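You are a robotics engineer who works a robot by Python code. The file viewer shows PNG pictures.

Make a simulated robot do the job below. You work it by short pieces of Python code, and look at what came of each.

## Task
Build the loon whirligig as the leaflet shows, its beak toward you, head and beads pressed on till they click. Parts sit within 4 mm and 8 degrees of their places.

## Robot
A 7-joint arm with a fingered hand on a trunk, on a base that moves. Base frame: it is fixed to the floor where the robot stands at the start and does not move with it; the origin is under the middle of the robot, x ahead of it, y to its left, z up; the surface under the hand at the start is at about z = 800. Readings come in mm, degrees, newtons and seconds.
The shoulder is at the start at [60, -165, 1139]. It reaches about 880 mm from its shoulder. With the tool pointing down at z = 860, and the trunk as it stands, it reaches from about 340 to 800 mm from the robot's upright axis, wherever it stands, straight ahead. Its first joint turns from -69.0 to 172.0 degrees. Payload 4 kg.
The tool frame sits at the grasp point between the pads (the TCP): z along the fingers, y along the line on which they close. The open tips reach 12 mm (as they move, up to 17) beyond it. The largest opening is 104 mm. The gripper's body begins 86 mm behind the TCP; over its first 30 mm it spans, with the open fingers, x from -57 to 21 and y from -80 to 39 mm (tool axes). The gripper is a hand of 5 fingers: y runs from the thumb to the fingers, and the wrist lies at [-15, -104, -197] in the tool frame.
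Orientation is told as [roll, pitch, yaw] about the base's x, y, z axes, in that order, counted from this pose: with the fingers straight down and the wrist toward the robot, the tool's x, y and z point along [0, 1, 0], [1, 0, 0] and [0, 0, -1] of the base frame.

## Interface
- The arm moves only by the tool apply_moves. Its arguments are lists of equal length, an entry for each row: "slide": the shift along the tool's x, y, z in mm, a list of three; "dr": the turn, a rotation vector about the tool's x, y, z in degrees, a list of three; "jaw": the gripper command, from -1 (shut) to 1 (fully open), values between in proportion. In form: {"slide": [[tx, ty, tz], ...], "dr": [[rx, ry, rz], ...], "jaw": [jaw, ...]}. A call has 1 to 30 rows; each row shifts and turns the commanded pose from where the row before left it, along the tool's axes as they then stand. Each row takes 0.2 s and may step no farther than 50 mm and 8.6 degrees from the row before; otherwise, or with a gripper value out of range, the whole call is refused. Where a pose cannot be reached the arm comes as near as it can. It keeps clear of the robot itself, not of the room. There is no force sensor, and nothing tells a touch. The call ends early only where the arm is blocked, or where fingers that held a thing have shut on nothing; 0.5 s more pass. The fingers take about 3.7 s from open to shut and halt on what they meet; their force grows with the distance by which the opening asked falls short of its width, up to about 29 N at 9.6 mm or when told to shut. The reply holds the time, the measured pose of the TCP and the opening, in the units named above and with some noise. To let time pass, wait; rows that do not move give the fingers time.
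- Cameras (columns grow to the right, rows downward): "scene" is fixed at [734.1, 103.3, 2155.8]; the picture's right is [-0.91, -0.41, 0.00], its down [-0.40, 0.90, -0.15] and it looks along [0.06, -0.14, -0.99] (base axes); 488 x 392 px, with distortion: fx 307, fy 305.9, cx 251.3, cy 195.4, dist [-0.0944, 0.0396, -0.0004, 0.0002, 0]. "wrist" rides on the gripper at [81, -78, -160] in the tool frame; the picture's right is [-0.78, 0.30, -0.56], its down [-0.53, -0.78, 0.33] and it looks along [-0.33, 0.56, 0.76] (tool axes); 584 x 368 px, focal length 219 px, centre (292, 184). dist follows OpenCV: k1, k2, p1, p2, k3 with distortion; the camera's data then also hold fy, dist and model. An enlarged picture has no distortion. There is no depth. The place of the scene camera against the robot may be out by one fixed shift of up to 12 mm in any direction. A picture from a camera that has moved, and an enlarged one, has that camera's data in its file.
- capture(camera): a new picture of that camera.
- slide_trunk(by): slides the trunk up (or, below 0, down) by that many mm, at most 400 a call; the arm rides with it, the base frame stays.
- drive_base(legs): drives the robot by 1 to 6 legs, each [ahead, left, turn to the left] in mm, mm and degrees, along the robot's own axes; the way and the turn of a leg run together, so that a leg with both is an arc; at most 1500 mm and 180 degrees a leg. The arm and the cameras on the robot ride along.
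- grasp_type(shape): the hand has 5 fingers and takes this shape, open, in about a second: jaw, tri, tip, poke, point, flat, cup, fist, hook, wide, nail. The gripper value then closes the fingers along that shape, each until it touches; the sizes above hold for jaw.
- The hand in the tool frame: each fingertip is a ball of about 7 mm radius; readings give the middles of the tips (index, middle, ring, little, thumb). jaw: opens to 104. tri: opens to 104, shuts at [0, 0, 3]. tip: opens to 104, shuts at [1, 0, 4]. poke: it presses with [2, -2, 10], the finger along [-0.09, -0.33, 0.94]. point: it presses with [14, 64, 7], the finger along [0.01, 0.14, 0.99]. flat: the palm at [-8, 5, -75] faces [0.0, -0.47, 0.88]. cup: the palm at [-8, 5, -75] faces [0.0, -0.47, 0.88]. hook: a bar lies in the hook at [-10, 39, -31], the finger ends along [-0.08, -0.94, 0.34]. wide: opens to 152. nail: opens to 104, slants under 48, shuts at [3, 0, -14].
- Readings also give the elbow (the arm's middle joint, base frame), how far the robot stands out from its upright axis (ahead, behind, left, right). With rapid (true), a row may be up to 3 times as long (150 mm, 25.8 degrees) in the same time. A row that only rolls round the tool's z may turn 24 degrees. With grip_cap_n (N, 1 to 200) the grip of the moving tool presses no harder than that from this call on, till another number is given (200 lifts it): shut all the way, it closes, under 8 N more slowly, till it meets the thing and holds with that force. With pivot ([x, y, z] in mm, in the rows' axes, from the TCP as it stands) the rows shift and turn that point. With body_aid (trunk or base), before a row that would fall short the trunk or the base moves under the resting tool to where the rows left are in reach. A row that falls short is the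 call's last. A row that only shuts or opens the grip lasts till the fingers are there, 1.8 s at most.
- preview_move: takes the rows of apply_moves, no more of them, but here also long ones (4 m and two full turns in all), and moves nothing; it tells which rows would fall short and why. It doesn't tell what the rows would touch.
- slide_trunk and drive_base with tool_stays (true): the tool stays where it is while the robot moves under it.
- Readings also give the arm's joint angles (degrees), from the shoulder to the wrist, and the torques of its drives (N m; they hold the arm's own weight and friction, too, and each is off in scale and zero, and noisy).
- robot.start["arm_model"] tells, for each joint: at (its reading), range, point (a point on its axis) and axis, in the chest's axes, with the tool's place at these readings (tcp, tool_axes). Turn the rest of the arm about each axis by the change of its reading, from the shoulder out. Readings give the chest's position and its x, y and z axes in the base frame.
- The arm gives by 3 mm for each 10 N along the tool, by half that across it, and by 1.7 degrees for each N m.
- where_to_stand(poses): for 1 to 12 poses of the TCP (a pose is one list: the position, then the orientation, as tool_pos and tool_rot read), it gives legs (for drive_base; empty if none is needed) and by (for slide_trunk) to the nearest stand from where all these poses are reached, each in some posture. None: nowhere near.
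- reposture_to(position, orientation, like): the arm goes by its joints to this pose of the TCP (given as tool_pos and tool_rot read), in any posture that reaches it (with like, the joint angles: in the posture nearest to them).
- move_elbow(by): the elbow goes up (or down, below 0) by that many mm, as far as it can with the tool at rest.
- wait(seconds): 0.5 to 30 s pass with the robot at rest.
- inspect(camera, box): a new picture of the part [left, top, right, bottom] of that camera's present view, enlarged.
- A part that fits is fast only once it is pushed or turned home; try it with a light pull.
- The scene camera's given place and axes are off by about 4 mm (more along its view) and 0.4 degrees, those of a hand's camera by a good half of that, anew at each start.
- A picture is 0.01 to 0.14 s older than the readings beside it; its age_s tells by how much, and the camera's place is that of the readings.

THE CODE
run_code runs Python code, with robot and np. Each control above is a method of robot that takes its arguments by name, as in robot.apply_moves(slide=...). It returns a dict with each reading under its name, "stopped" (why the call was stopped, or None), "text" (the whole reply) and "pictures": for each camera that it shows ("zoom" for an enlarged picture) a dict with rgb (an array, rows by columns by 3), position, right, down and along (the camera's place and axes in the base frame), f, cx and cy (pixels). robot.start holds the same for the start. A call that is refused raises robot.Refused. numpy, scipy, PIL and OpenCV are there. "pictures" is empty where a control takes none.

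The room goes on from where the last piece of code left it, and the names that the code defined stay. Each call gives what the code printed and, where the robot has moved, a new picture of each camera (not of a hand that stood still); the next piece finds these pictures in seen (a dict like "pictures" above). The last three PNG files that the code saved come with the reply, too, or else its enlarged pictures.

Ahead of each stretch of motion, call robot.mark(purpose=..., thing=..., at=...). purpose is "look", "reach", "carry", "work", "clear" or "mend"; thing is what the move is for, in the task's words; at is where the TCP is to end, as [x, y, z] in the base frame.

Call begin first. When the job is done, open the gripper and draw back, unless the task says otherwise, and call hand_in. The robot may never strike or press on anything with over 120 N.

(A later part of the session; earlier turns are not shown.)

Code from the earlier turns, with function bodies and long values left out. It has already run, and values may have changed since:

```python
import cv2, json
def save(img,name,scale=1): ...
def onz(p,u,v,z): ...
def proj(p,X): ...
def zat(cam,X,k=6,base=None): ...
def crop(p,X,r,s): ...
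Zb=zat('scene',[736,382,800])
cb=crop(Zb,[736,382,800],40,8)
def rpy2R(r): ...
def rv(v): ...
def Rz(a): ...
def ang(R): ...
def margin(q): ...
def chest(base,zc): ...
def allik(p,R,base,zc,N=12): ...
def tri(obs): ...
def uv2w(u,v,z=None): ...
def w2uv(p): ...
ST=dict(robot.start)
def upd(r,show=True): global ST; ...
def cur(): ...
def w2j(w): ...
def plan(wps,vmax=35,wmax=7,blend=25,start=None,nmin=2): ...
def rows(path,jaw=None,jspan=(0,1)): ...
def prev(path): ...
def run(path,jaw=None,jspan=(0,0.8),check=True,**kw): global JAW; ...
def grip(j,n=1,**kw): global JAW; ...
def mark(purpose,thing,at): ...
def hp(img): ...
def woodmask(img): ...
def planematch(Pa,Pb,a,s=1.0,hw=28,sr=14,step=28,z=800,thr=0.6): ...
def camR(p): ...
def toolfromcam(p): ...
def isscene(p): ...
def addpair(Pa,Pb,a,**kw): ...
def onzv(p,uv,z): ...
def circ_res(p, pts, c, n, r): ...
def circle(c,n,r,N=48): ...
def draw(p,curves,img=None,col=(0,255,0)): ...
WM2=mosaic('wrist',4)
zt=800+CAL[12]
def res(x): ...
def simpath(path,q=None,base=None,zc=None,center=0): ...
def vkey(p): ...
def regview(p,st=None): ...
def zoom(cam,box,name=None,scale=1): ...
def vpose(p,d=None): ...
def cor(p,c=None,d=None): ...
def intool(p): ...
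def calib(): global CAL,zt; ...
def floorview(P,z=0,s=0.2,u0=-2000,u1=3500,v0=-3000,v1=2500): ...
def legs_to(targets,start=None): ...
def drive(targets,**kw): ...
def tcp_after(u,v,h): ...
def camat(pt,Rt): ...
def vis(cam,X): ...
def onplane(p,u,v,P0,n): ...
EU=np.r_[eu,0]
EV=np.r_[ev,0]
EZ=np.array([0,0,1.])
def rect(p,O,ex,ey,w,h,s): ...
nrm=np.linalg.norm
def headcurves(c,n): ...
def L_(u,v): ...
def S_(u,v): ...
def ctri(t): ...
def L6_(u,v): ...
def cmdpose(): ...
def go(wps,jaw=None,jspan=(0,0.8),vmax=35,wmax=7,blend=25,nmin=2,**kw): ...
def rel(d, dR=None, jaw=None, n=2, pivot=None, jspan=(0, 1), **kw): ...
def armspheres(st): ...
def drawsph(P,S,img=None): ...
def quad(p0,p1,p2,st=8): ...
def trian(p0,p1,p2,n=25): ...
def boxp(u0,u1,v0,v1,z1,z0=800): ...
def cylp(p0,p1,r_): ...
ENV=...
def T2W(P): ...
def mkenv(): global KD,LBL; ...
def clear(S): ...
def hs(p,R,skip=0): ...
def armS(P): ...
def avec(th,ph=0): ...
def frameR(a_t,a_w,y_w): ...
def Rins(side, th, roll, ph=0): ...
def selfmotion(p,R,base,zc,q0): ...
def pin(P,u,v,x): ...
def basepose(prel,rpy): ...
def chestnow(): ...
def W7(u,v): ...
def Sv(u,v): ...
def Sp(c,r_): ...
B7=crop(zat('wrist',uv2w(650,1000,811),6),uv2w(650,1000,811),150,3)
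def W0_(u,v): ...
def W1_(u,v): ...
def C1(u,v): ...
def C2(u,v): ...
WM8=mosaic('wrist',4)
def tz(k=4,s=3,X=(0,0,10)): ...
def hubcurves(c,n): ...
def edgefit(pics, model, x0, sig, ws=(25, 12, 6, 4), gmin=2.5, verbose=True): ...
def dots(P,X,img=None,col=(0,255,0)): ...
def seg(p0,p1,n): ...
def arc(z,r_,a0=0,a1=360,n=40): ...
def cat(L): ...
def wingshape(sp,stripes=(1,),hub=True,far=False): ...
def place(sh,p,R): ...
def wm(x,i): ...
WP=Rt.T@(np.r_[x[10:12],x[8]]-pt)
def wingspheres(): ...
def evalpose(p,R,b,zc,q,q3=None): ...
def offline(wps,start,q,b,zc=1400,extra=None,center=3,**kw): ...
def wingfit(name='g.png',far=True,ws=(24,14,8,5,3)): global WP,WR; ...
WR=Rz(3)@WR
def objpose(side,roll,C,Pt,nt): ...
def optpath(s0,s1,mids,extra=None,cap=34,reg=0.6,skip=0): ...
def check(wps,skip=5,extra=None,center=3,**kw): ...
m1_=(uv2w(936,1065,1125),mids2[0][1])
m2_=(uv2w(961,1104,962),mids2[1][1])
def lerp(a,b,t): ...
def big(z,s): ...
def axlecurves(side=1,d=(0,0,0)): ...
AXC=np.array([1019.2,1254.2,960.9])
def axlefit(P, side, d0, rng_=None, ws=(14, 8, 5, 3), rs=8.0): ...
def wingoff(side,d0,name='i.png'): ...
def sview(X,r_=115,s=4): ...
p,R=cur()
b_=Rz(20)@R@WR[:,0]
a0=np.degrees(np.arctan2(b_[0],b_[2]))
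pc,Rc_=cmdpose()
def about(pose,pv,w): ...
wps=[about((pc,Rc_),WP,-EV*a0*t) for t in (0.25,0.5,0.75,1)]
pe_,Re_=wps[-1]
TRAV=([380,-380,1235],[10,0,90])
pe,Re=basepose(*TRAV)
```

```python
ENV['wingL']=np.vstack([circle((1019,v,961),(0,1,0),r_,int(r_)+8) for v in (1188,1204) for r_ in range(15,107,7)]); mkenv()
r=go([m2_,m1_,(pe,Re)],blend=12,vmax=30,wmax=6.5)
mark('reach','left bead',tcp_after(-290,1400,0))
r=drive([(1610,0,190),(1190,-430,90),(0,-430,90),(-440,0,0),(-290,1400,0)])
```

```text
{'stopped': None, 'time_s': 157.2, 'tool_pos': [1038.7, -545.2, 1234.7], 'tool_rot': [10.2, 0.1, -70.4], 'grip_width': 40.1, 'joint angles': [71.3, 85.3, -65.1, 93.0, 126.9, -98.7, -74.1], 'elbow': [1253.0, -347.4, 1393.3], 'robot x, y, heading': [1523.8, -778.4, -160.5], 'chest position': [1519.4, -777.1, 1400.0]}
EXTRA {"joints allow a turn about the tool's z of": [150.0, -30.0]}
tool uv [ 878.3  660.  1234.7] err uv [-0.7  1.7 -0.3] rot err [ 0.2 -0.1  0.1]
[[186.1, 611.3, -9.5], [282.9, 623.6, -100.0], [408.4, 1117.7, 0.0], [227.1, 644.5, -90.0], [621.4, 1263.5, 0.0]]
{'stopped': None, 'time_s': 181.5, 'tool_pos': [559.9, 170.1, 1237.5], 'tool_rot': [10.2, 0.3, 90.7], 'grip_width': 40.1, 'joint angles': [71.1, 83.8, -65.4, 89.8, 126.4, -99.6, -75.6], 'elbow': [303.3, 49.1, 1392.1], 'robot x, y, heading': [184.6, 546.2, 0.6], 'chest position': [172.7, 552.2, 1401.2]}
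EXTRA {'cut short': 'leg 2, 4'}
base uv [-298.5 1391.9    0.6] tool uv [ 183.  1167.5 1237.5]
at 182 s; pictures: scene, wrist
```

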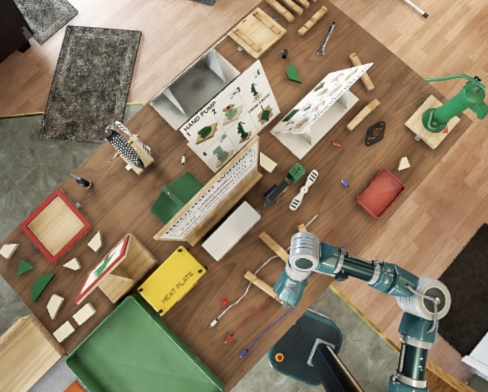

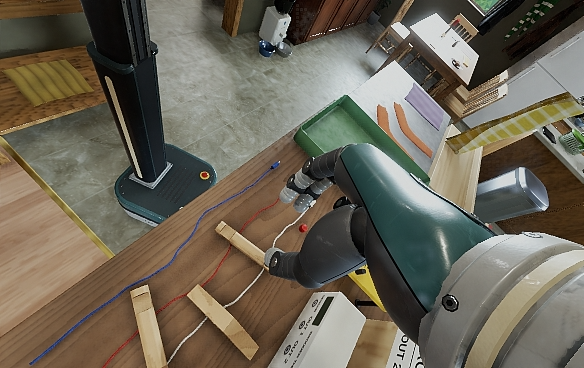

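```python
XB=onz(cor(cb),306,341,823); print(w2uv(XB), w2uv(ctri([(cb,306,341),(WM8,399/.6,546/.6)])[0]))
RB=rpy2R([0,0,75])
wps=[(np.r_[XB[:2],920],RB),(np.r_[XB[:2],842],RB)]
check(wps)
mark('reach','left bead',np.r_[XB[:2],815])
r=go(wps)
B1=tz(6,2.5,(0,0,30)); save(draw(cor(B1),[circle(XB,EZ,9),circle(XB-[0,0,22],EZ,11.5)]),'b.png')
```

```text
[ 279.5 1425.4  823. ] [ 279.6 1425.1  823. ]
17 rows: every row is in reach
hand [285, 276, 264, 254, 245, 237, 224, 197, 173, 151, 131, 113, 99, 91, 82, 60, 49] (49.0, 13, 'table')
arm (156.4, 0, 'heat') margin,joint,row (18, 6, 0) q end [ 46.4  37.1 -75.2  54.7 112.  -45.8 -83. ]
{'stopped': None, 'time_s': 185.4, 'tool_pos': [734.7, 381.9, 844.3], 'tool_rot': [0.0, 0.1, 75.1], 'grip_width': 40.1, 'joint angles': [46.0, 33.9, -72.9, 49.1, 111.6, -48.3, -85.3], 'elbow': [459.5, 211.1, 1204.1], 'robot x, y, heading': [184.5, 546.4, 0.6], 'chest position': [173.8, 554.0, 1402.2]}
EXTRA {"joints allow a turn about the tool's z of": [20.0, -30.0]}
tool uv [ 274.5 1426.4  844.3] err uv [-5.   1.1  2.3] rot err [-0.1 -0.   0.1]
at 185 s; pictures: scene, wrist, b.png
```

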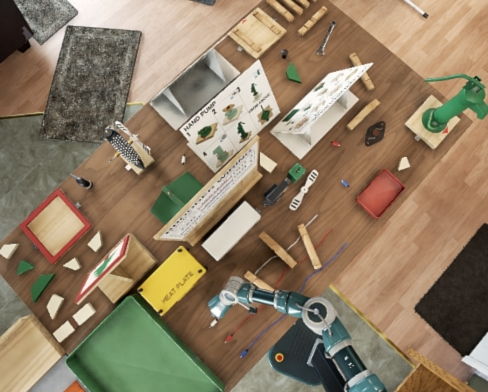

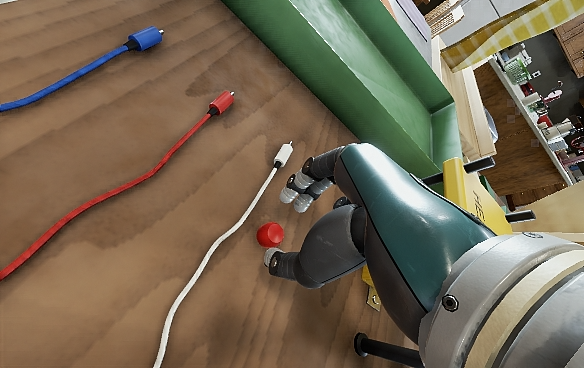

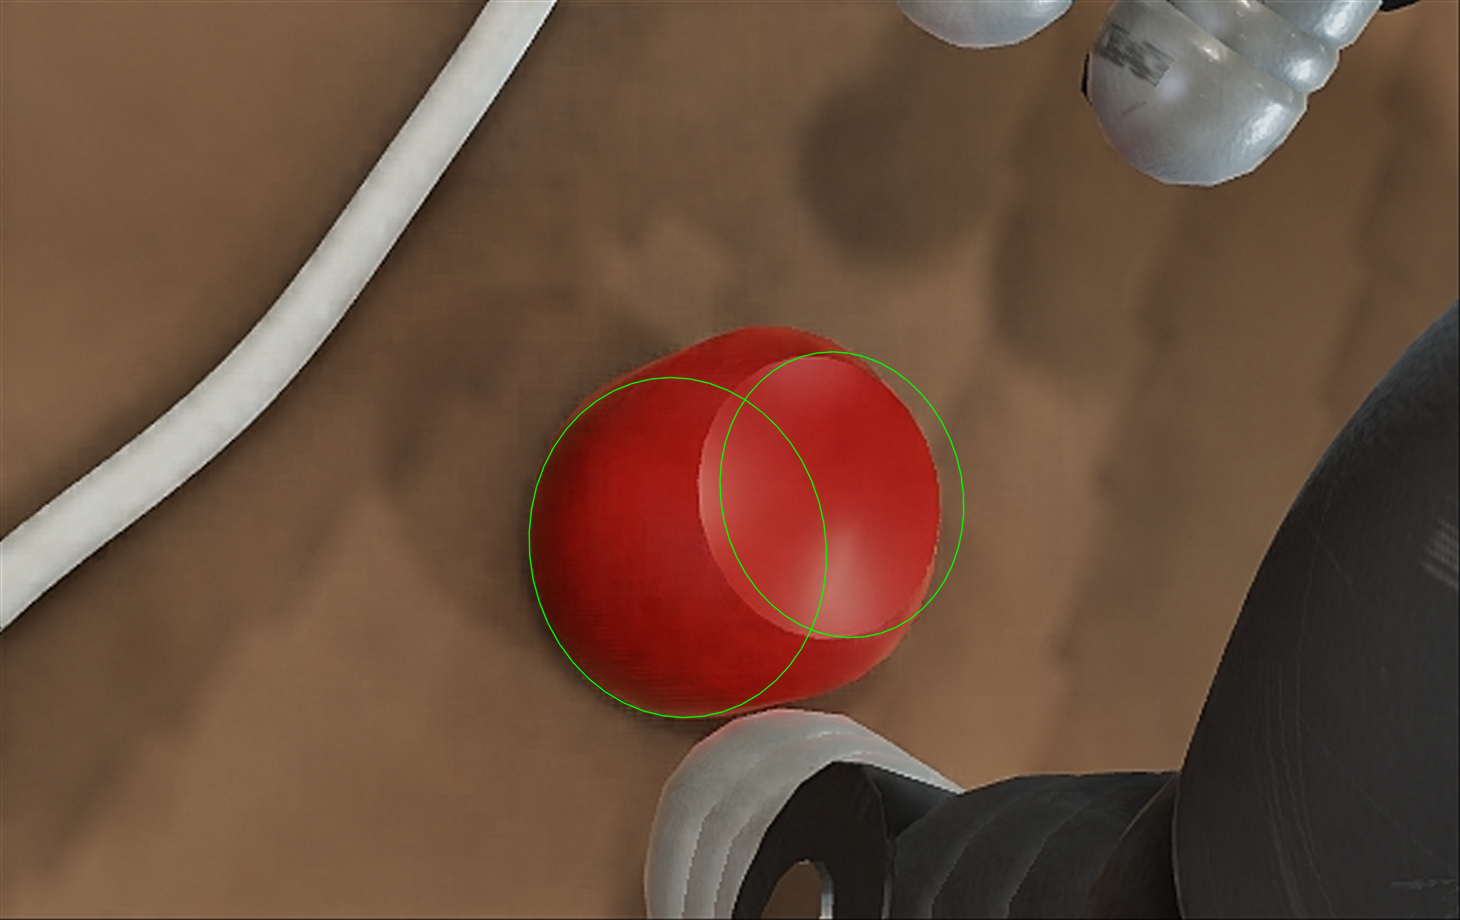

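```python
from scipy.spatial import ConvexHull
def revsel(P,prof,p,R,full=(-1,),n=72):
    # choose the sample points of a turned body that lie on its outline in picture P (and whole circles in full)
    th=np.linspace(0,2*np.pi,n,endpoint=False); I=np.array([(i,t) for i in range(len(prof)) for t in th]); U=proj(P,place(revpts(prof,I),p,R)[0])
    m=np.zeros(len(I),bool); m[ConvexHull(U).vertices]=True
    for f in full: m|=I[:,0]==f%len(prof)
    return I[m]
def revpts(prof,I):
    pr_=np.array(prof)[I[:,0].astype(int)]; th=I[:,1]
    return np.c_[pr_[:,0]*np.cos(th),pr_[:,0]*np.sin(th),pr_[:,1]],np.c_[-np.sin(th),np.cos(th),0*th]
def bprof(x): return [(x[0],0),(x[1],x[2]),(x[3],x[4]),(x[5],x[6])]
pics=[cor(B1),crop(cor(WM2),XB-[0,0,11],35,5),crop(cor(Zb),XB,40,5),cor(B7),crop(cor(WM8),XB,45,5)]
XB2=onz(cor(B7),629,489,821)
x=np.r_[11,12,4,12,15.5,8.9,20.5,np.concatenate([XB[:2],XB[:2],XB[:2],XB2[:2],XB[:2]])]
for ws in ((20,12,8),(6,4,3)):
    SEL=[revsel(P,bprof(x),np.r_[x[7+2*i:9+2*i],zt],np.eye(3)) for i,P in enumerate(pics)]
    bm=lambda x,i: place(revpts(bprof(x),SEL[i]),np.r_[x[7+2*i:9+2*i],zt],np.eye(3))
    x=edgefit(pics,bm,x,[1]*7+[2]*10,ws=ws,gmin=1.0); print(np.round(x,2).tolist())
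BSP=bprof(x); print([w2uv(x[7+2*i:9+2*i]) for i in range(5)])
def cut(P,img,X,r_=220): u,v=proj(P,X)[0].astype(int); return cv2.resize(np.pad(img,((r_,r_),(r_,r_),(0,0)))[v:v+2*r_,u:u+2*r_],(600,600))
save(np.hstack([cut(pics[i],dots(pics[i],bm(x,i)[0]),np.r_[x[7+2*i:9+2*i],zt+10],r_) for i,r_ in ((0,240),(1,160),(3,110))]),'b.png')
XBf=np.r_[x[7:9],zt]; XB2=np.r_[x[13:15],zt]; print(w2uv(vpose(B1)[0]))
```

```text
edges [(139, 140), (116, 116), (146, 146), (130, 130), (148, 148)] med px 0.58
[11.19, 12.05, 3.45, 11.98, 14.74, 8.99, 19.87, 738.81, 379.36, 739.04, 379.92, 739.07, 379.74, 930.03, -114.04, 739.11, 379.58]
edges [(136, 136), (115, 116), (146, 146), (129, 129), (148, 148)] med px 0.48
[11.16, 12.0, 2.46, 11.96, 14.82, 8.99, 19.89, 738.8, 379.36, 739.02, 379.86, 739.08, 379.72, 930.06, -114.05, 739.08, 379.58]
[array([ 279.3, 1425.4]), array([ 279.3, 1426. ]), array([ 279.4, 1425.9]), array([ 628.2, 1027.6]), array([ 279.4, 1425.7])]
[ 274.8 1426.5  844.6]
at 185 s; pictures: b.png
```

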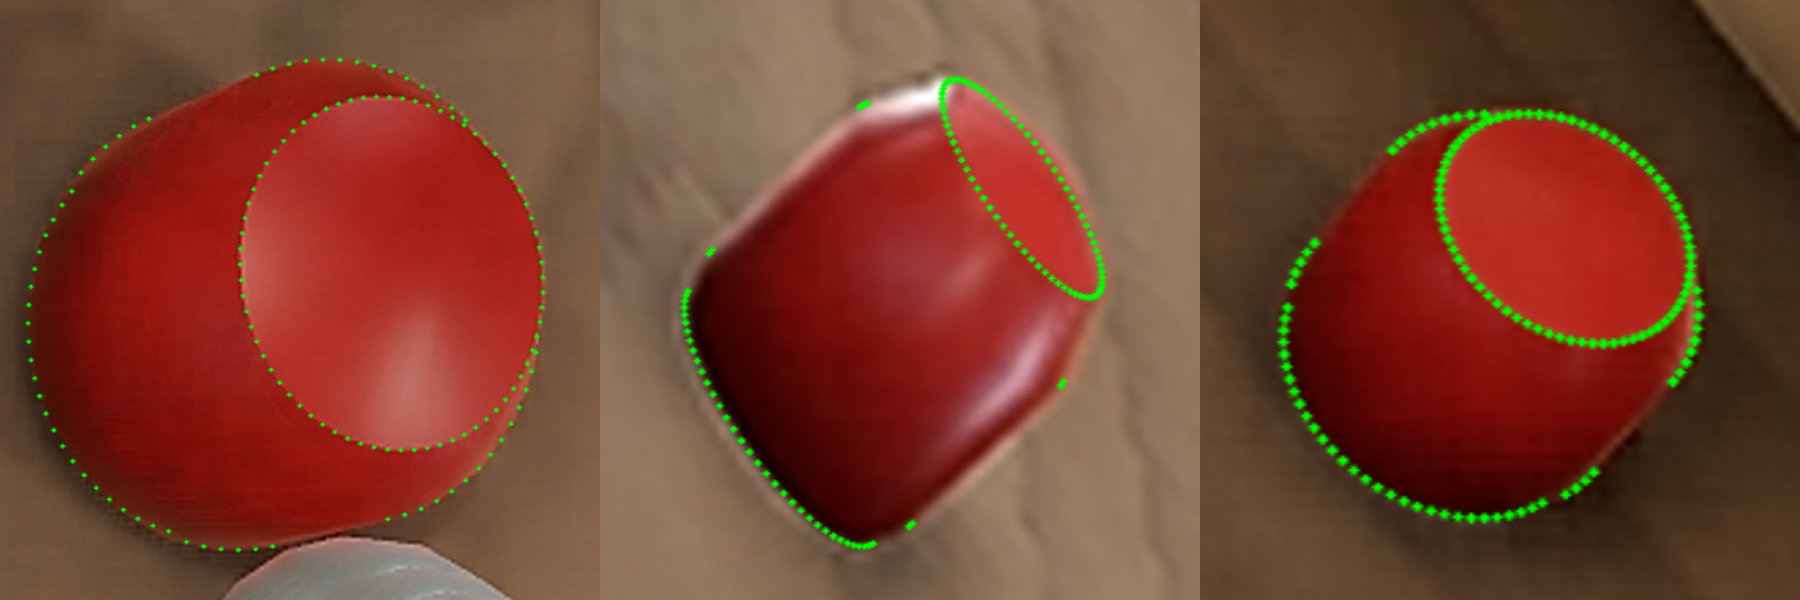

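```python
def go(wps,jaw=None,jspan=(0,0.8),vmax=35,wmax=7,blend=25,nmin=2,settle=0,**kw):
    path=plan(wps,vmax=vmax,wmax=wmax,blend=blend,start=cmdpose(),nmin=nmin); path+=[path[-1]]*settle
    r=run(path,jaw=jaw,jspan=jspan,**kw)
    p,R=cur(); Rg=[w[1] for w in wps if w[1] is not None]
    print('tool uv',w2uv(p),'err uv',Rz(20)@(p-wps[-1][0]),'rot err',Rz(20)@ang(R@Rg[-1].T) if Rg else '')
    return r
def n2R(n):
    n=np.array(n,float)/nrm(n); a_=np.array([1.,0,0])-n*n[0]; a_/=nrm(a_); return np.array([a_,np.cross(n,a_),n]).T
def beadfit(name='b.png',ws1=(30,20,12),P=None,occl=True):
    global BP,BN
    P=intool(P or tz(6,2.5,(0,0,10))); R1=n2R(BN); x=np.r_[BP+10*BN,0,0]
    def pose(x): R=R1@rv([x[3],x[4],0]); return x[:3]-10*R[:,2],R
    for ws in (ws1,(8,5),(4,3)):
        I=revsel(P,BSP,*pose(x))
        if occl:
            Xp=place(revpts(BSP,I),*pose(x))[0]; d=Xp-P['position']; d/=nrm(d,axis=1)[:,None]; th=np.array(ST['fingertips'][4])
            keep=np.all([nrm(np.cross(th+o-P['position'],d),axis=1)>8.3 for o in ([0,0,0],[0,-2.5,-6],[0,-5,-12])],0); I=I[keep]
        m=lambda x,i: place(revpts(BSP,I),*pose(x))
        x=edgefit([P],m,x,[2]*3+[4]*2,ws=ws,gmin=1.0,verbose=ws==(4,3))
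    BP,R=pose(x); BN=R[:,2]; print('bead hole in hand',np.round(BP,2).tolist(),'axis',BN*57.3)
    save(dots(P,m(x,0)[0]),name,0.8); return P
r=go([(XBf+[0,0,30],RB),(XBf+[0,0,12.6],RB)],vmax=12,blend=5,settle=3)
Pz=tz(6,2.5,(0,0,10)); pt,Rt=vpose(Pz); BP=Rt.T@(XBf-pt); BN=Rt.T@EZ; print(BP)
_=beadfit(P=Pz); print(r['fingertips'])
```

```text
{'stopped': None, 'time_s': 187.9, 'tool_pos': [738.9, 379.5, 813.2], 'tool_rot': [0.0, 0.1, 75.1], 'grip_width': 40.1, 'joint angles': [44.7, 27.7, -69.9, 36.8, 113.4, -50.3, -93.9], 'elbow': [469.8, 242.9, 1185.4], 'robot x, y, heading': [184.5, 546.4, 0.6], 'chest position': [173.9, 554.1, 1402.2]}
EXTRA {"joints allow a turn about the tool's z of": [30.0, -20.0]}
tool uv [ 279.3 1425.6  813.2] err uv [0.  0.2 0. ] rot err [-0.1 -0.   0.1]
[-0.6 -0.2 12.5]
edges [(131, 131)] med px 0.46
bead hole in hand [-0.28, 0.2, 13.21] axis [  0.1   0.  -57.3]
[[8.0, 28.2, 5.0], [-9.4, 27.6, 4.0], [-24.7, -7.3, -54.7], [-35.8, -8.7, -62.2], [-0.5, -29.5, 2.5]]
at 188 s; pictures: scene, wrist, b.png
```

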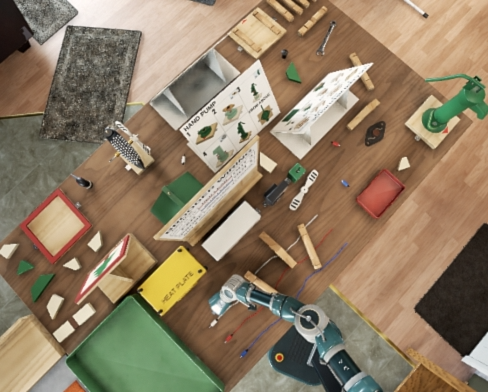

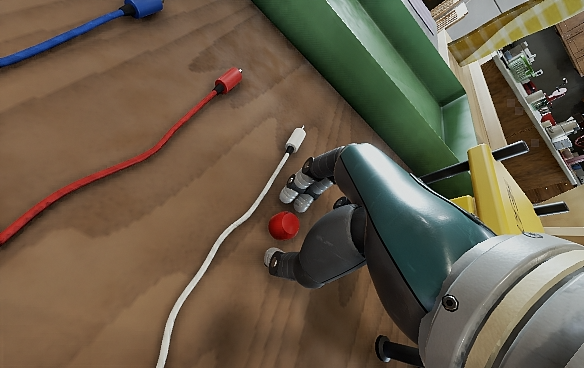

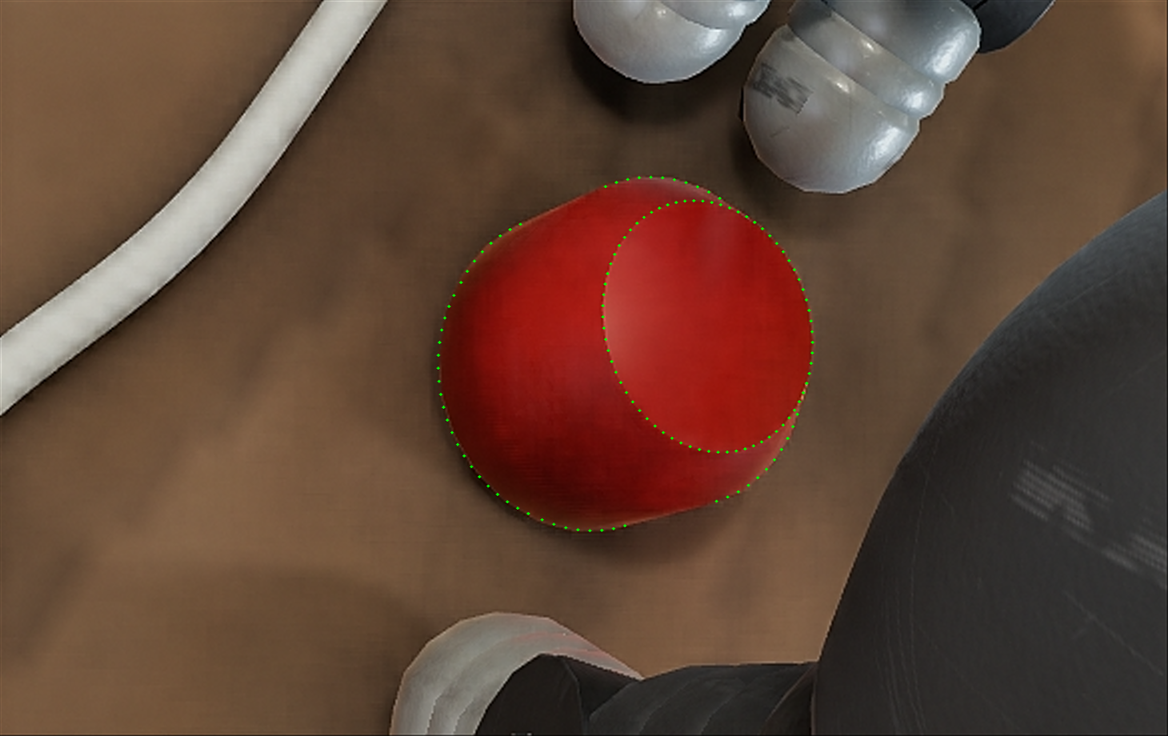

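```python
r=grip(-1,grip_cap_n=7.5)
_=beadfit()
```

```text
{'stopped': None, 'time_s': 189.6, 'tool_pos': [738.7, 379.5, 812.9], 'tool_rot': [0.0, 0.1, 75.1], 'grip_width': 16.2, 'joint angles': [44.6, 27.7, -69.9, 36.7, 113.4, -50.3, -93.9], 'elbow': [468.5, 248.2, 1188.0], 'robot x, y, heading': [184.5, 546.4, 0.6], 'chest position': [173.8, 554.1, 1402.2]}
EXTRA {"joints allow a turn about the tool's z of": [30.0, -20.0]}
[[8.7, 14.4, 3.3], [-9.5, 13.0, 3.0], [-25.4, -6.4, -59.4], [-35.8, -8.5, -66.0], [0.1, -18.1, 2.8]]
edges [(117, 117)] med px 0.35
bead hole in hand [-0.82, -0.49, 12.66] axis [  1.1   1.  -57.3]
at 190 s; pictures: scene, wrist, b.png
```

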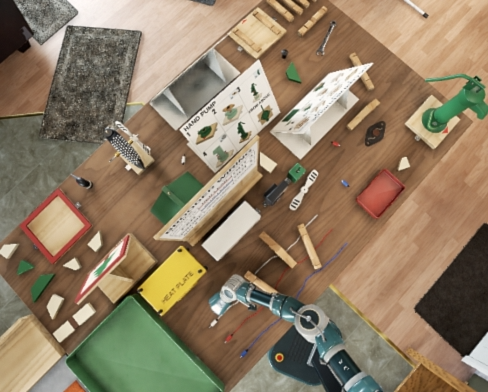

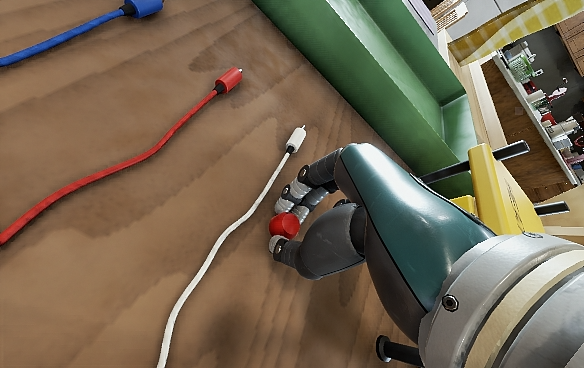

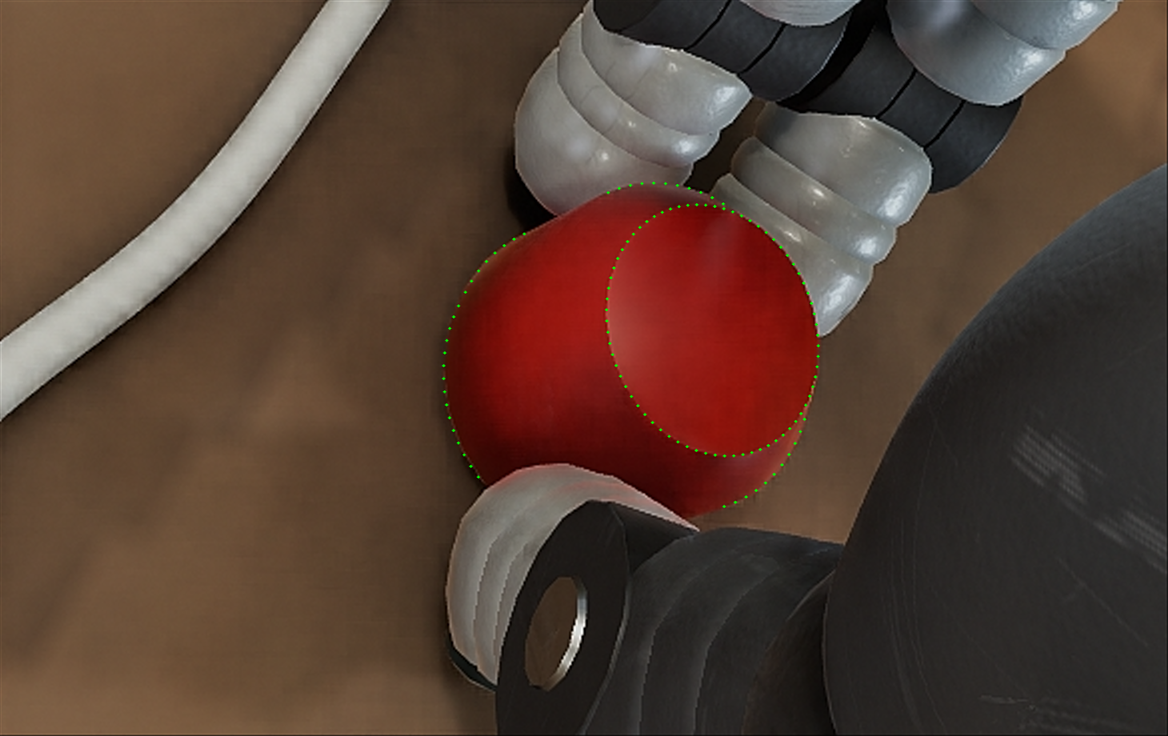

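```python
BP0=BP.copy()
p,R=cur(); pe,Re=basepose(*TRAV)
mark('carry','left bead',pe)
r=go([(p+[0,0,90],R),(pe,Re)]); print(r['fingertips'])
_=beadfit()
assert nrm(BP-BP0)<1.8
SB=(1372,625,200)
mark('carry','left bead',tcp_after(*SB))
r=drive([(-440,0,0),(0,-430,90),(1190,-430,90),(1600,0,190),SB]); print(r['fingertips'])
_=beadfit()
pf,Rf=objpose(1,158,uv2w(1019.2,1172.3-16,960.9),BP,BN); print(w2uv(pf))
mm=lerp(m1_,m2_,0.5)
check([m1_,m2_,(pf,Rf)],blend=12,center=0)
```

```text
{'stopped': None, 'time_s': 194.2, 'tool_pos': [569.5, 171.4, 1235.4], 'tool_rot': [9.9, -0.2, 90.6], 'grip_width': 16.9, 'joint angles': [70.0, 82.5, -63.9, 88.2, 126.0, -99.9, -75.8], 'elbow': [309.2, 46.8, 1385.6], 'robot x, y, heading': [184.5, 546.4, 0.6], 'chest position': [172.5, 550.9, 1401.7]}
EXTRA {"joints allow a turn about the tool's z of": [150.0, -30.0]}
tool uv [ 191.6 1172.  1235.4] err uv [0.6 1.3 0.4] rot err [ 0.2 -0.  -0. ]
[[7.7, 12.8, 4.0], [-8.7, 14.2, 4.0], [-25.3, -4.3, -65.0], [-35.8, -5.8, -69.2], [0.1, -18.1, 2.8]]
edges [(116, 118)] med px 0.44
bead hole in hand [-1.51, -0.53, 12.35] axis [  1.9  -0.4 -57.3]
[[-617.1, -1255.8, -0.6], [-227.1, -644.5, 90.0], [-408.4, -1117.7, 0.0], [-272.2, -619.7, 100.0], [-172.8, -643.3, 10.0]]
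{'stopped': None, 'time_s': 225.8, 'tool_pos': [978.2, -532.7, 1234.6], 'tool_rot': [9.9, -0.2, -68.6], 'grip_width': 16.3, 'joint angles': [70.2, 84.0, -63.6, 91.6, 126.5, -98.8, -74.2], 'elbow': [1188.8, -323.4, 1391.7], 'robot x, y, heading': [1478.4, -748.6, -158.9], 'chest position': [1472.5, -744.2, 1400.2]}
EXTRA {'cut short': 'leg 2, 4'}
base uv [1361.1  619.8 -158.9] tool uv [ 817.1  650.9 1234.6]
[[8.7, 14.2, 4.0], [-9.5, 12.4, 3.4], [-24.9, -5.2, -64.1], [-36.9, -5.4, -70.4], [0.1, -18.1, 2.8]]
edges [(117, 118)] med px 0.45
bead hole in hand [-0.89, -0.87, 12.43] axis [  2.5   1.5 -57.2]
[1019.8 1143.8  961. ]
27 rows: every row is in reach
hand [178, 172, 163, 154, 144, 135, 127, 119, 113, 106, 99, 93, 89, 82, 60, 39, 31, 24, 22, 27, 25, 28, 27, 28, 29, 29, 29] (22.4, 4, 'leaf')
arm (11.8, 1, 'pleaf') margin,joint,row (13, 6, 4) q end [  36.9   73.1 -132.6   70.6   91.8  -73.1  -76.8]
at 226 s; pictures: scene, wrist, b.png
```

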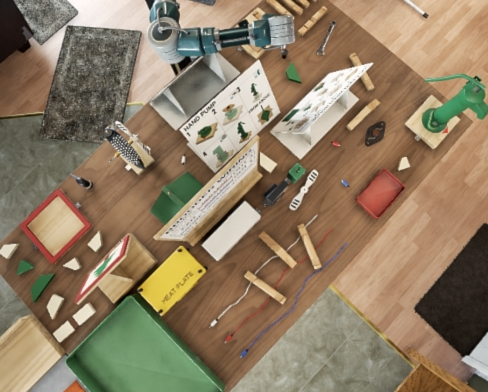

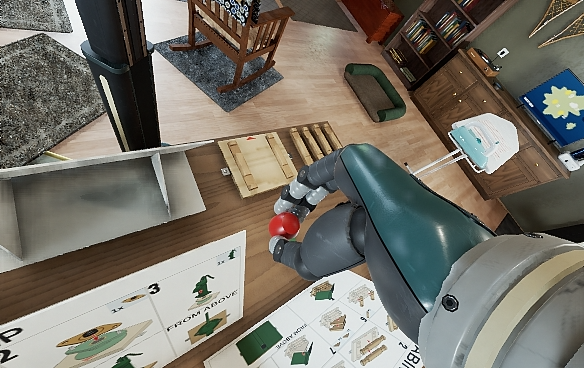

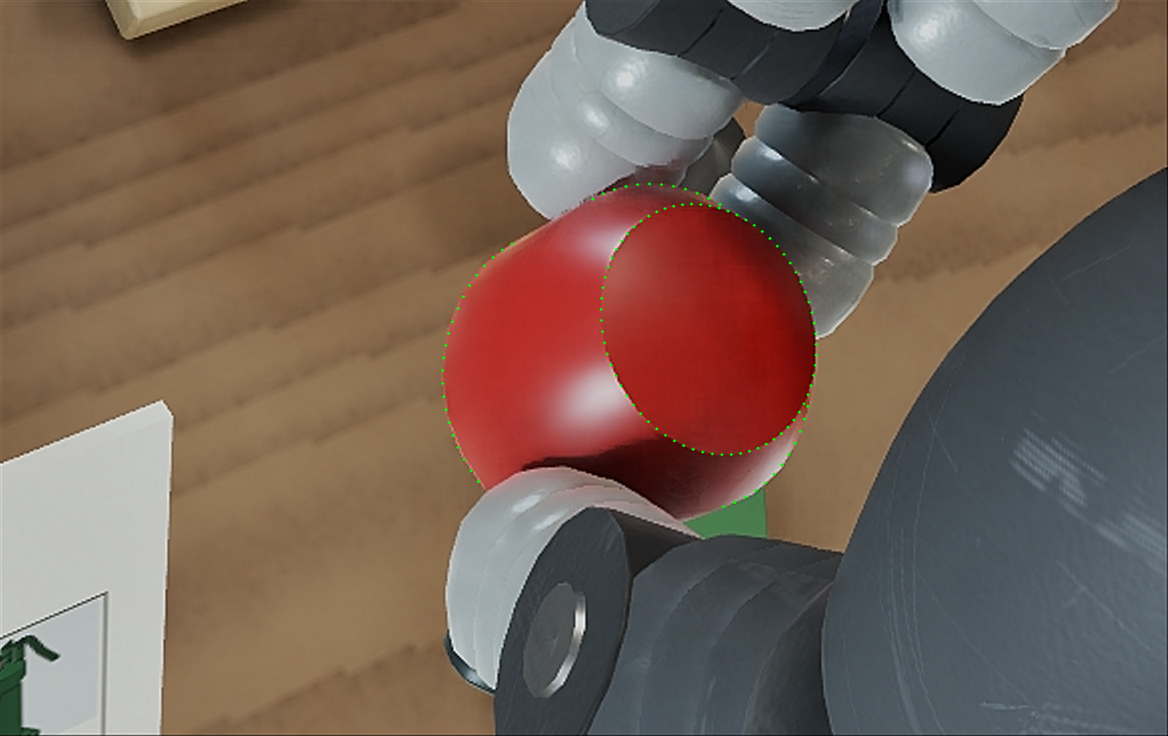

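```python
def armS(P):
    return np.array([np.r_[P[5]+(P[3]-P[5])*t,r_] for t,r_ in zip(np.linspace(0.15,0.9,7),(40,34,34,45,45,45,45))]+[np.r_[P[3],72]]+[np.r_[P[3]+(P[1]-P[3])*t,55] for t in (0.25,0.5,0.75)])
mark('carry','left bead',pf+EV*28)
r=go([m1_,mm],blend=18)
check([m2_,(pf,Rf)],blend=10,vmax=16,wmax=4,center=0)
```

```text
{'stopped': None, 'time_s': 230.0, 'tool_pos': [1246.4, -168.2, 1041.7], 'tool_rot': [51.6, 28.2, -23.1], 'grip_width': 15.7, 'joint angles': [48.2, 110.8, -107.3, 106.2, 70.5, -73.2, -100.4], 'elbow': [1316.7, -288.9, 1464.7], 'robot x, y, heading': [1478.4, -748.6, -158.9], 'chest position': [1474.6, -742.3, 1400.0]}
EXTRA {"joints allow a turn about the tool's z of": [100.0, -120.0]}
tool uv [ 944.  1085.4 1041.7] err uv [-4.5  0.9 -1.8] rot err [ 0.1 -0.  -0.1]
16 rows: every row is in reach
hand [24, 21, 22, 27, 26, 27, 23, 28, 27, 27, 27, 29, 29, 29, 30, 29] (21.9, 4, 'leaf')
arm (24.6, 1, 'pleaf') margin,joint,row (21, 3, 13) q end [  32.5   74.3 -125.5   70.8   89.2  -75.3  -76.7]
at 230 s; pictures: scene, wrist
```

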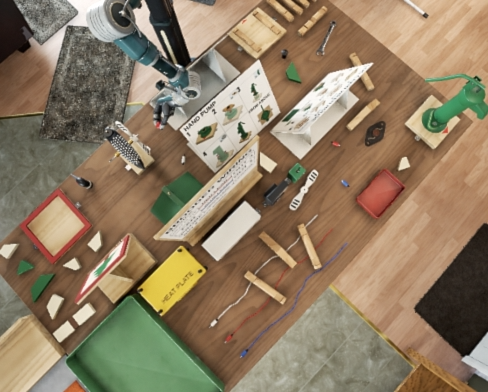

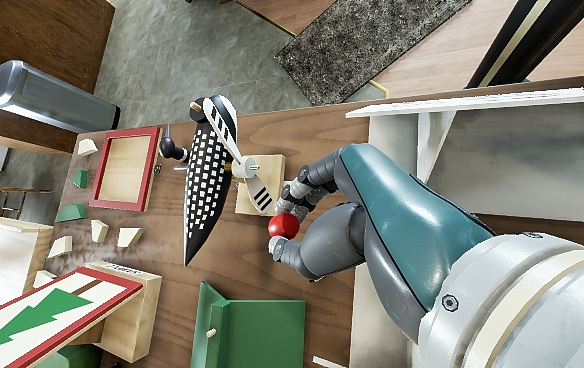

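```python
pf,Rf=objpose(1,158,uv2w(1018.4,1172.3-8,960.0),BP,BN)
r=go([m2_,(pf,Rf)],blend=10,vmax=16,wmax=4,settle=3)
def beadcurves(p,n): return [circle(p+n*h,n,r_) for r_,h in BSP]
def beadoff(side,d0,name='i.png',rng_=(-75,75)):
    I=tz(6,2.5,(0,0,18)); beadfit(P=I); Ic=cor(I); Xs=uv2w(1019,1254-side*85,960); J=sview(Xs,65,7)
    c0=uv2w(*AXC)-side*EV*68.9-EZ*0.35; e=Ic['position']-c0; e-=EV*(e@EV); e/=nrm(e); Rm=np.array([e,np.cross(EV,e),EV]).T
    m=lambda x,i: place(arc(0,15,*rng_,n=60),c0+EU*x[0]+EZ*x[1],Rm)
    d=edgefit([Ic],m,d0,[3,3],ws=(24,14,8,5,3),gmin=1.2); pt,Rt=vpose(I); f=w2uv(pt+Rt@BP)
    off=np.array([f[0]-AXC[0]-d[0],f[2]-AXC[2]-d[1]])
    print('axle seen shifted',np.round(d,2).tolist(),'bead off (u,z)',np.round(off,2).tolist(),'gap to tip',round(side*(AXC[1]-f[1])-81.9,1),'axis',Rz(20)@Rt@BN*57.3)
    save(np.hstack([dots(Ic,m(d,0)[0])[:910,200:1200],draw(cor(J),axlecurves(side)+beadcurves(pt+Rt@BP-EU*d[0]-EZ*d[1],Rt@BN))]),name); return d,off
DA,off=beadoff(1,[-1,-1])
```

```text
{'stopped': None, 'time_s': 234.8, 'tool_pos': [1339.7, -131.4, 960.5], 'tool_rot': [91.7, 22.0, -21.8], 'grip_width': 16.5, 'joint angles': [29.3, 73.6, -120.9, 68.0, 88.6, -77.5, -78.7], 'elbow': [1200.4, -334.9, 1298.3], 'robot x, y, heading': [1478.4, -748.6, -158.9], 'chest position': [1474.2, -743.1, 1401.2]}
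EXTRA {"joints allow a turn about the tool's z of": [230.0, -100.0]}
tool uv [1019.  1151.9  960.5] err uv [-0.1  0.1  0.4] rot err [-0.2  0.   0. ]
edges [(117, 119)] med px 0.49
bead hole in hand [-1.23, -0.65, 12.28] axis [  3.7  -0.1 -57.2]
edges [(54, 60)] med px 0.46
axle seen shifted [-0.49, -1.41] bead off (u,z) [-0.28, 0.83] gap to tip 7.5 axis [ -1.2 -57.3   1.8]
at 235 s; pictures: scene, wrist, b.png, i.png
```

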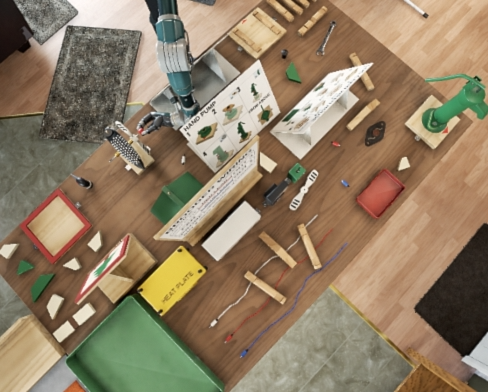

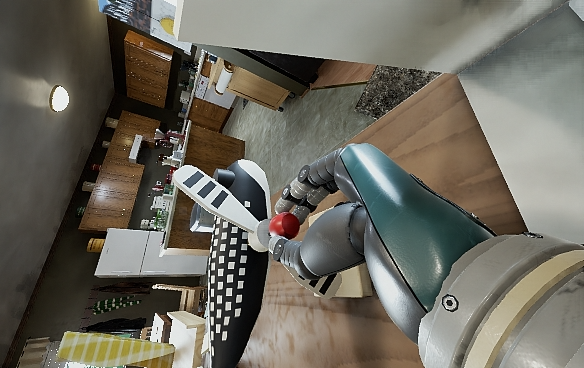

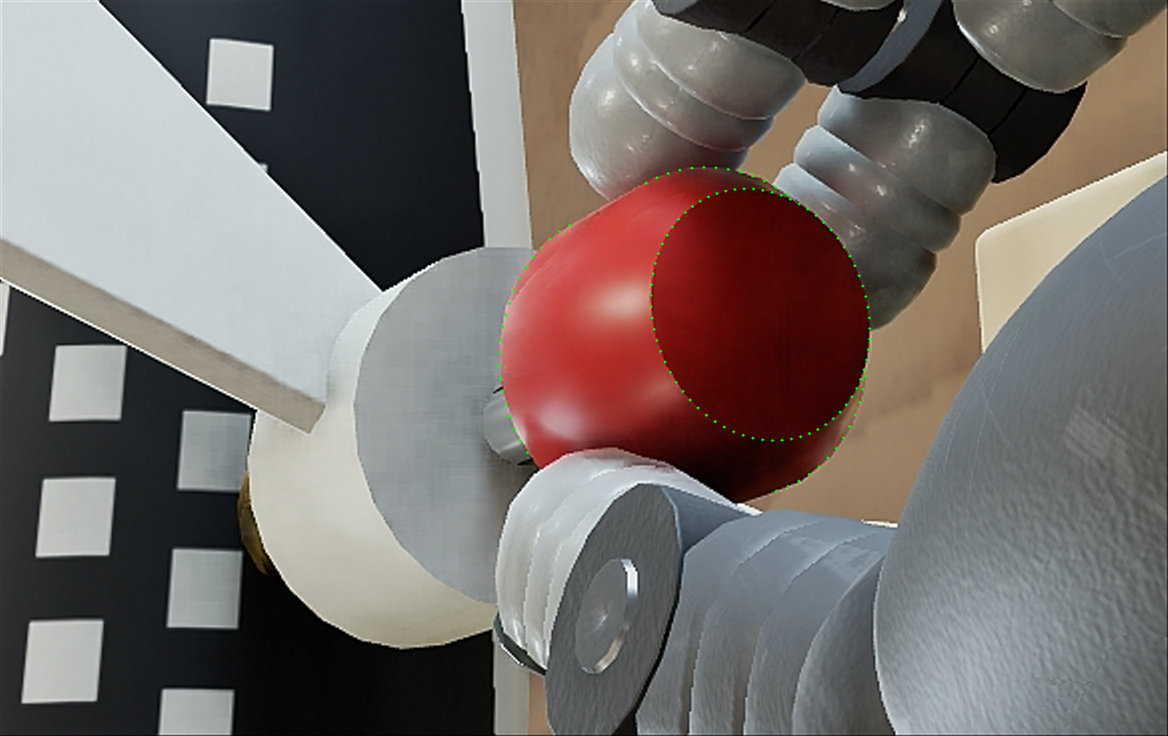

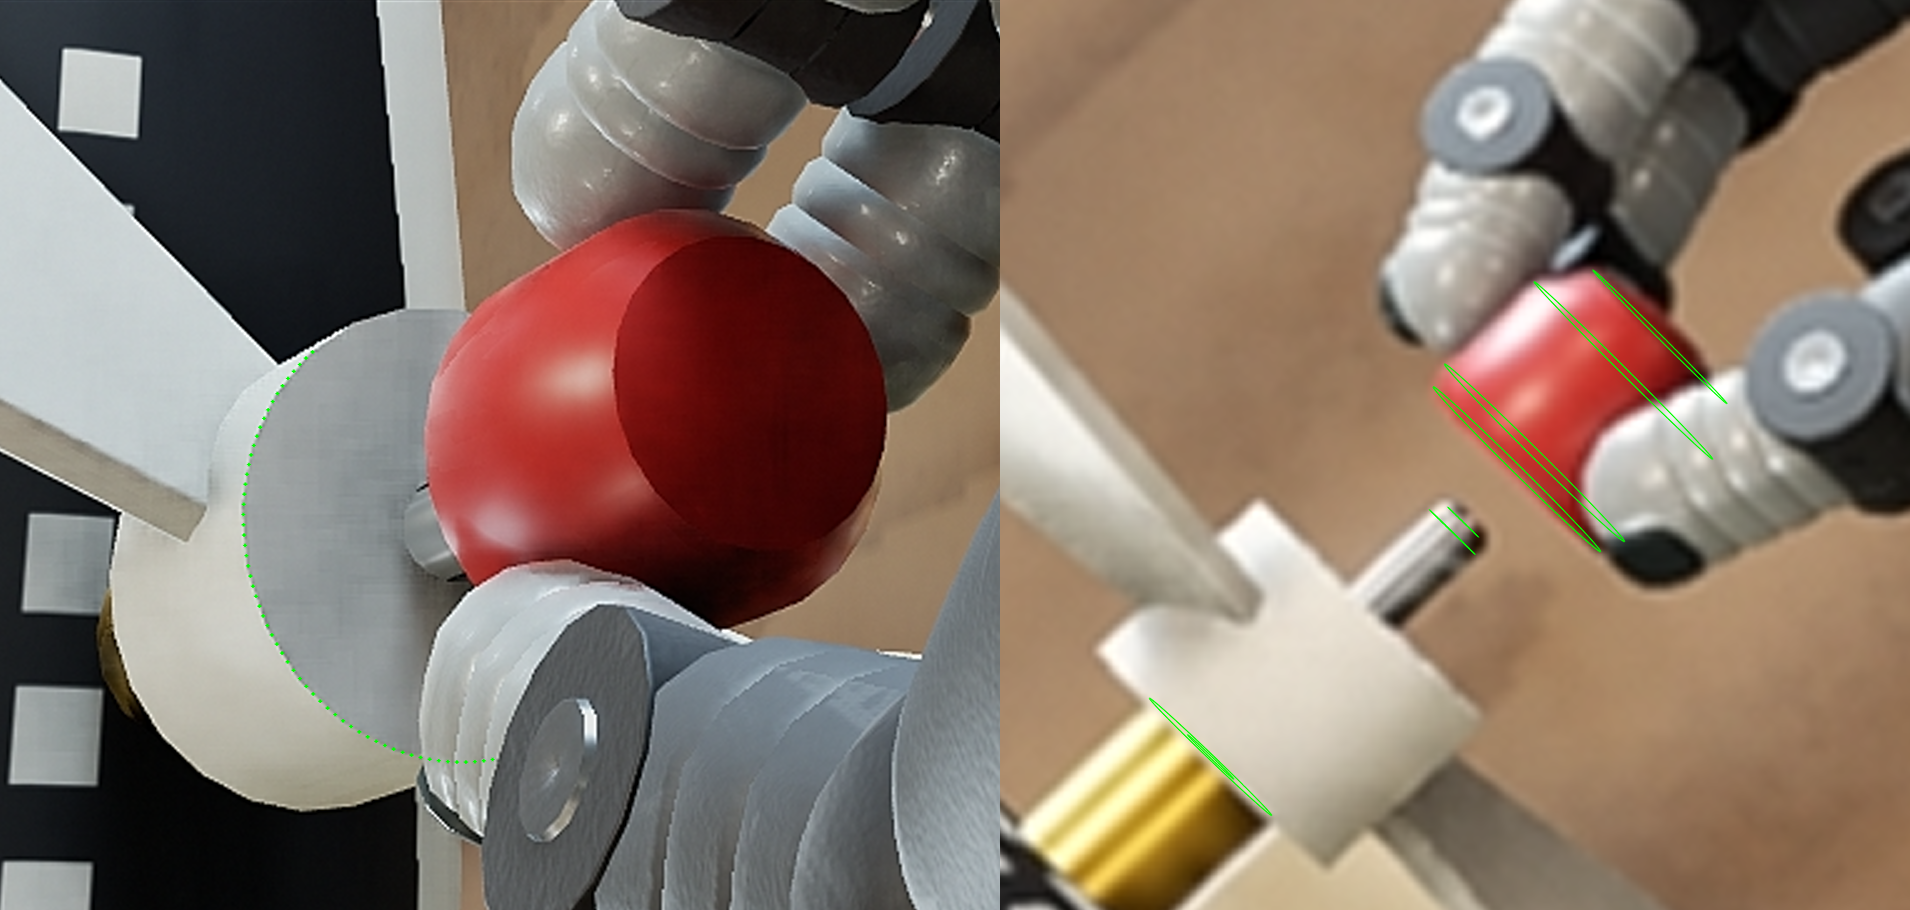

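```python
mark('work','left bead',pf+EV*20)
r=rel([0.1,5.5,-0.8],n=3)
DA,off=beadoff(1,DA,rng_=(-65,65))
if nrm(off)<0.7:
    r=rel([-off[0],6,-off[1]],n=4); print(r['fingertips'])
    DA,off=beadoff(1,DA,name='i2.png',rng_=(-60,60))
```

```text
{'stopped': None, 'time_s': 235.7, 'tool_pos': [1340.7, -127.2, 960.1], 'tool_rot': [91.8, 22.0, -21.7], 'grip_width': 14.8, 'joint angles': [28.6, 73.4, -121.0, 67.0, 89.0, -76.8, -79.4], 'elbow': [1201.7, -334.9, 1295.3], 'robot x, y, heading': [1478.4, -748.6, -158.9], 'chest position': [1474.1, -743.0, 1401.2]}
EXTRA {"joints allow a turn about the tool's z of": [230.0, -100.0]}
tool uv [1018.5 1156.2  960.1] moved [-0.5  4.3 -0.4] turned [ 0.1 -0.   0.1]
edges [(116, 119)] med px 0.39
bead hole in hand [-1.01, -0.45, 12.79] axis [  1.1  -0.4 -57.3]
edges [(53, 60)] med px 0.48
axle seen shifted [-0.89, -1.73] bead off (u,z) [0.13, 0.88] gap to tip 2.3 axis [ -2.4 -57.2  -0.5]
at 236 s; pictures: scene, wrist, b.png, i.png
```

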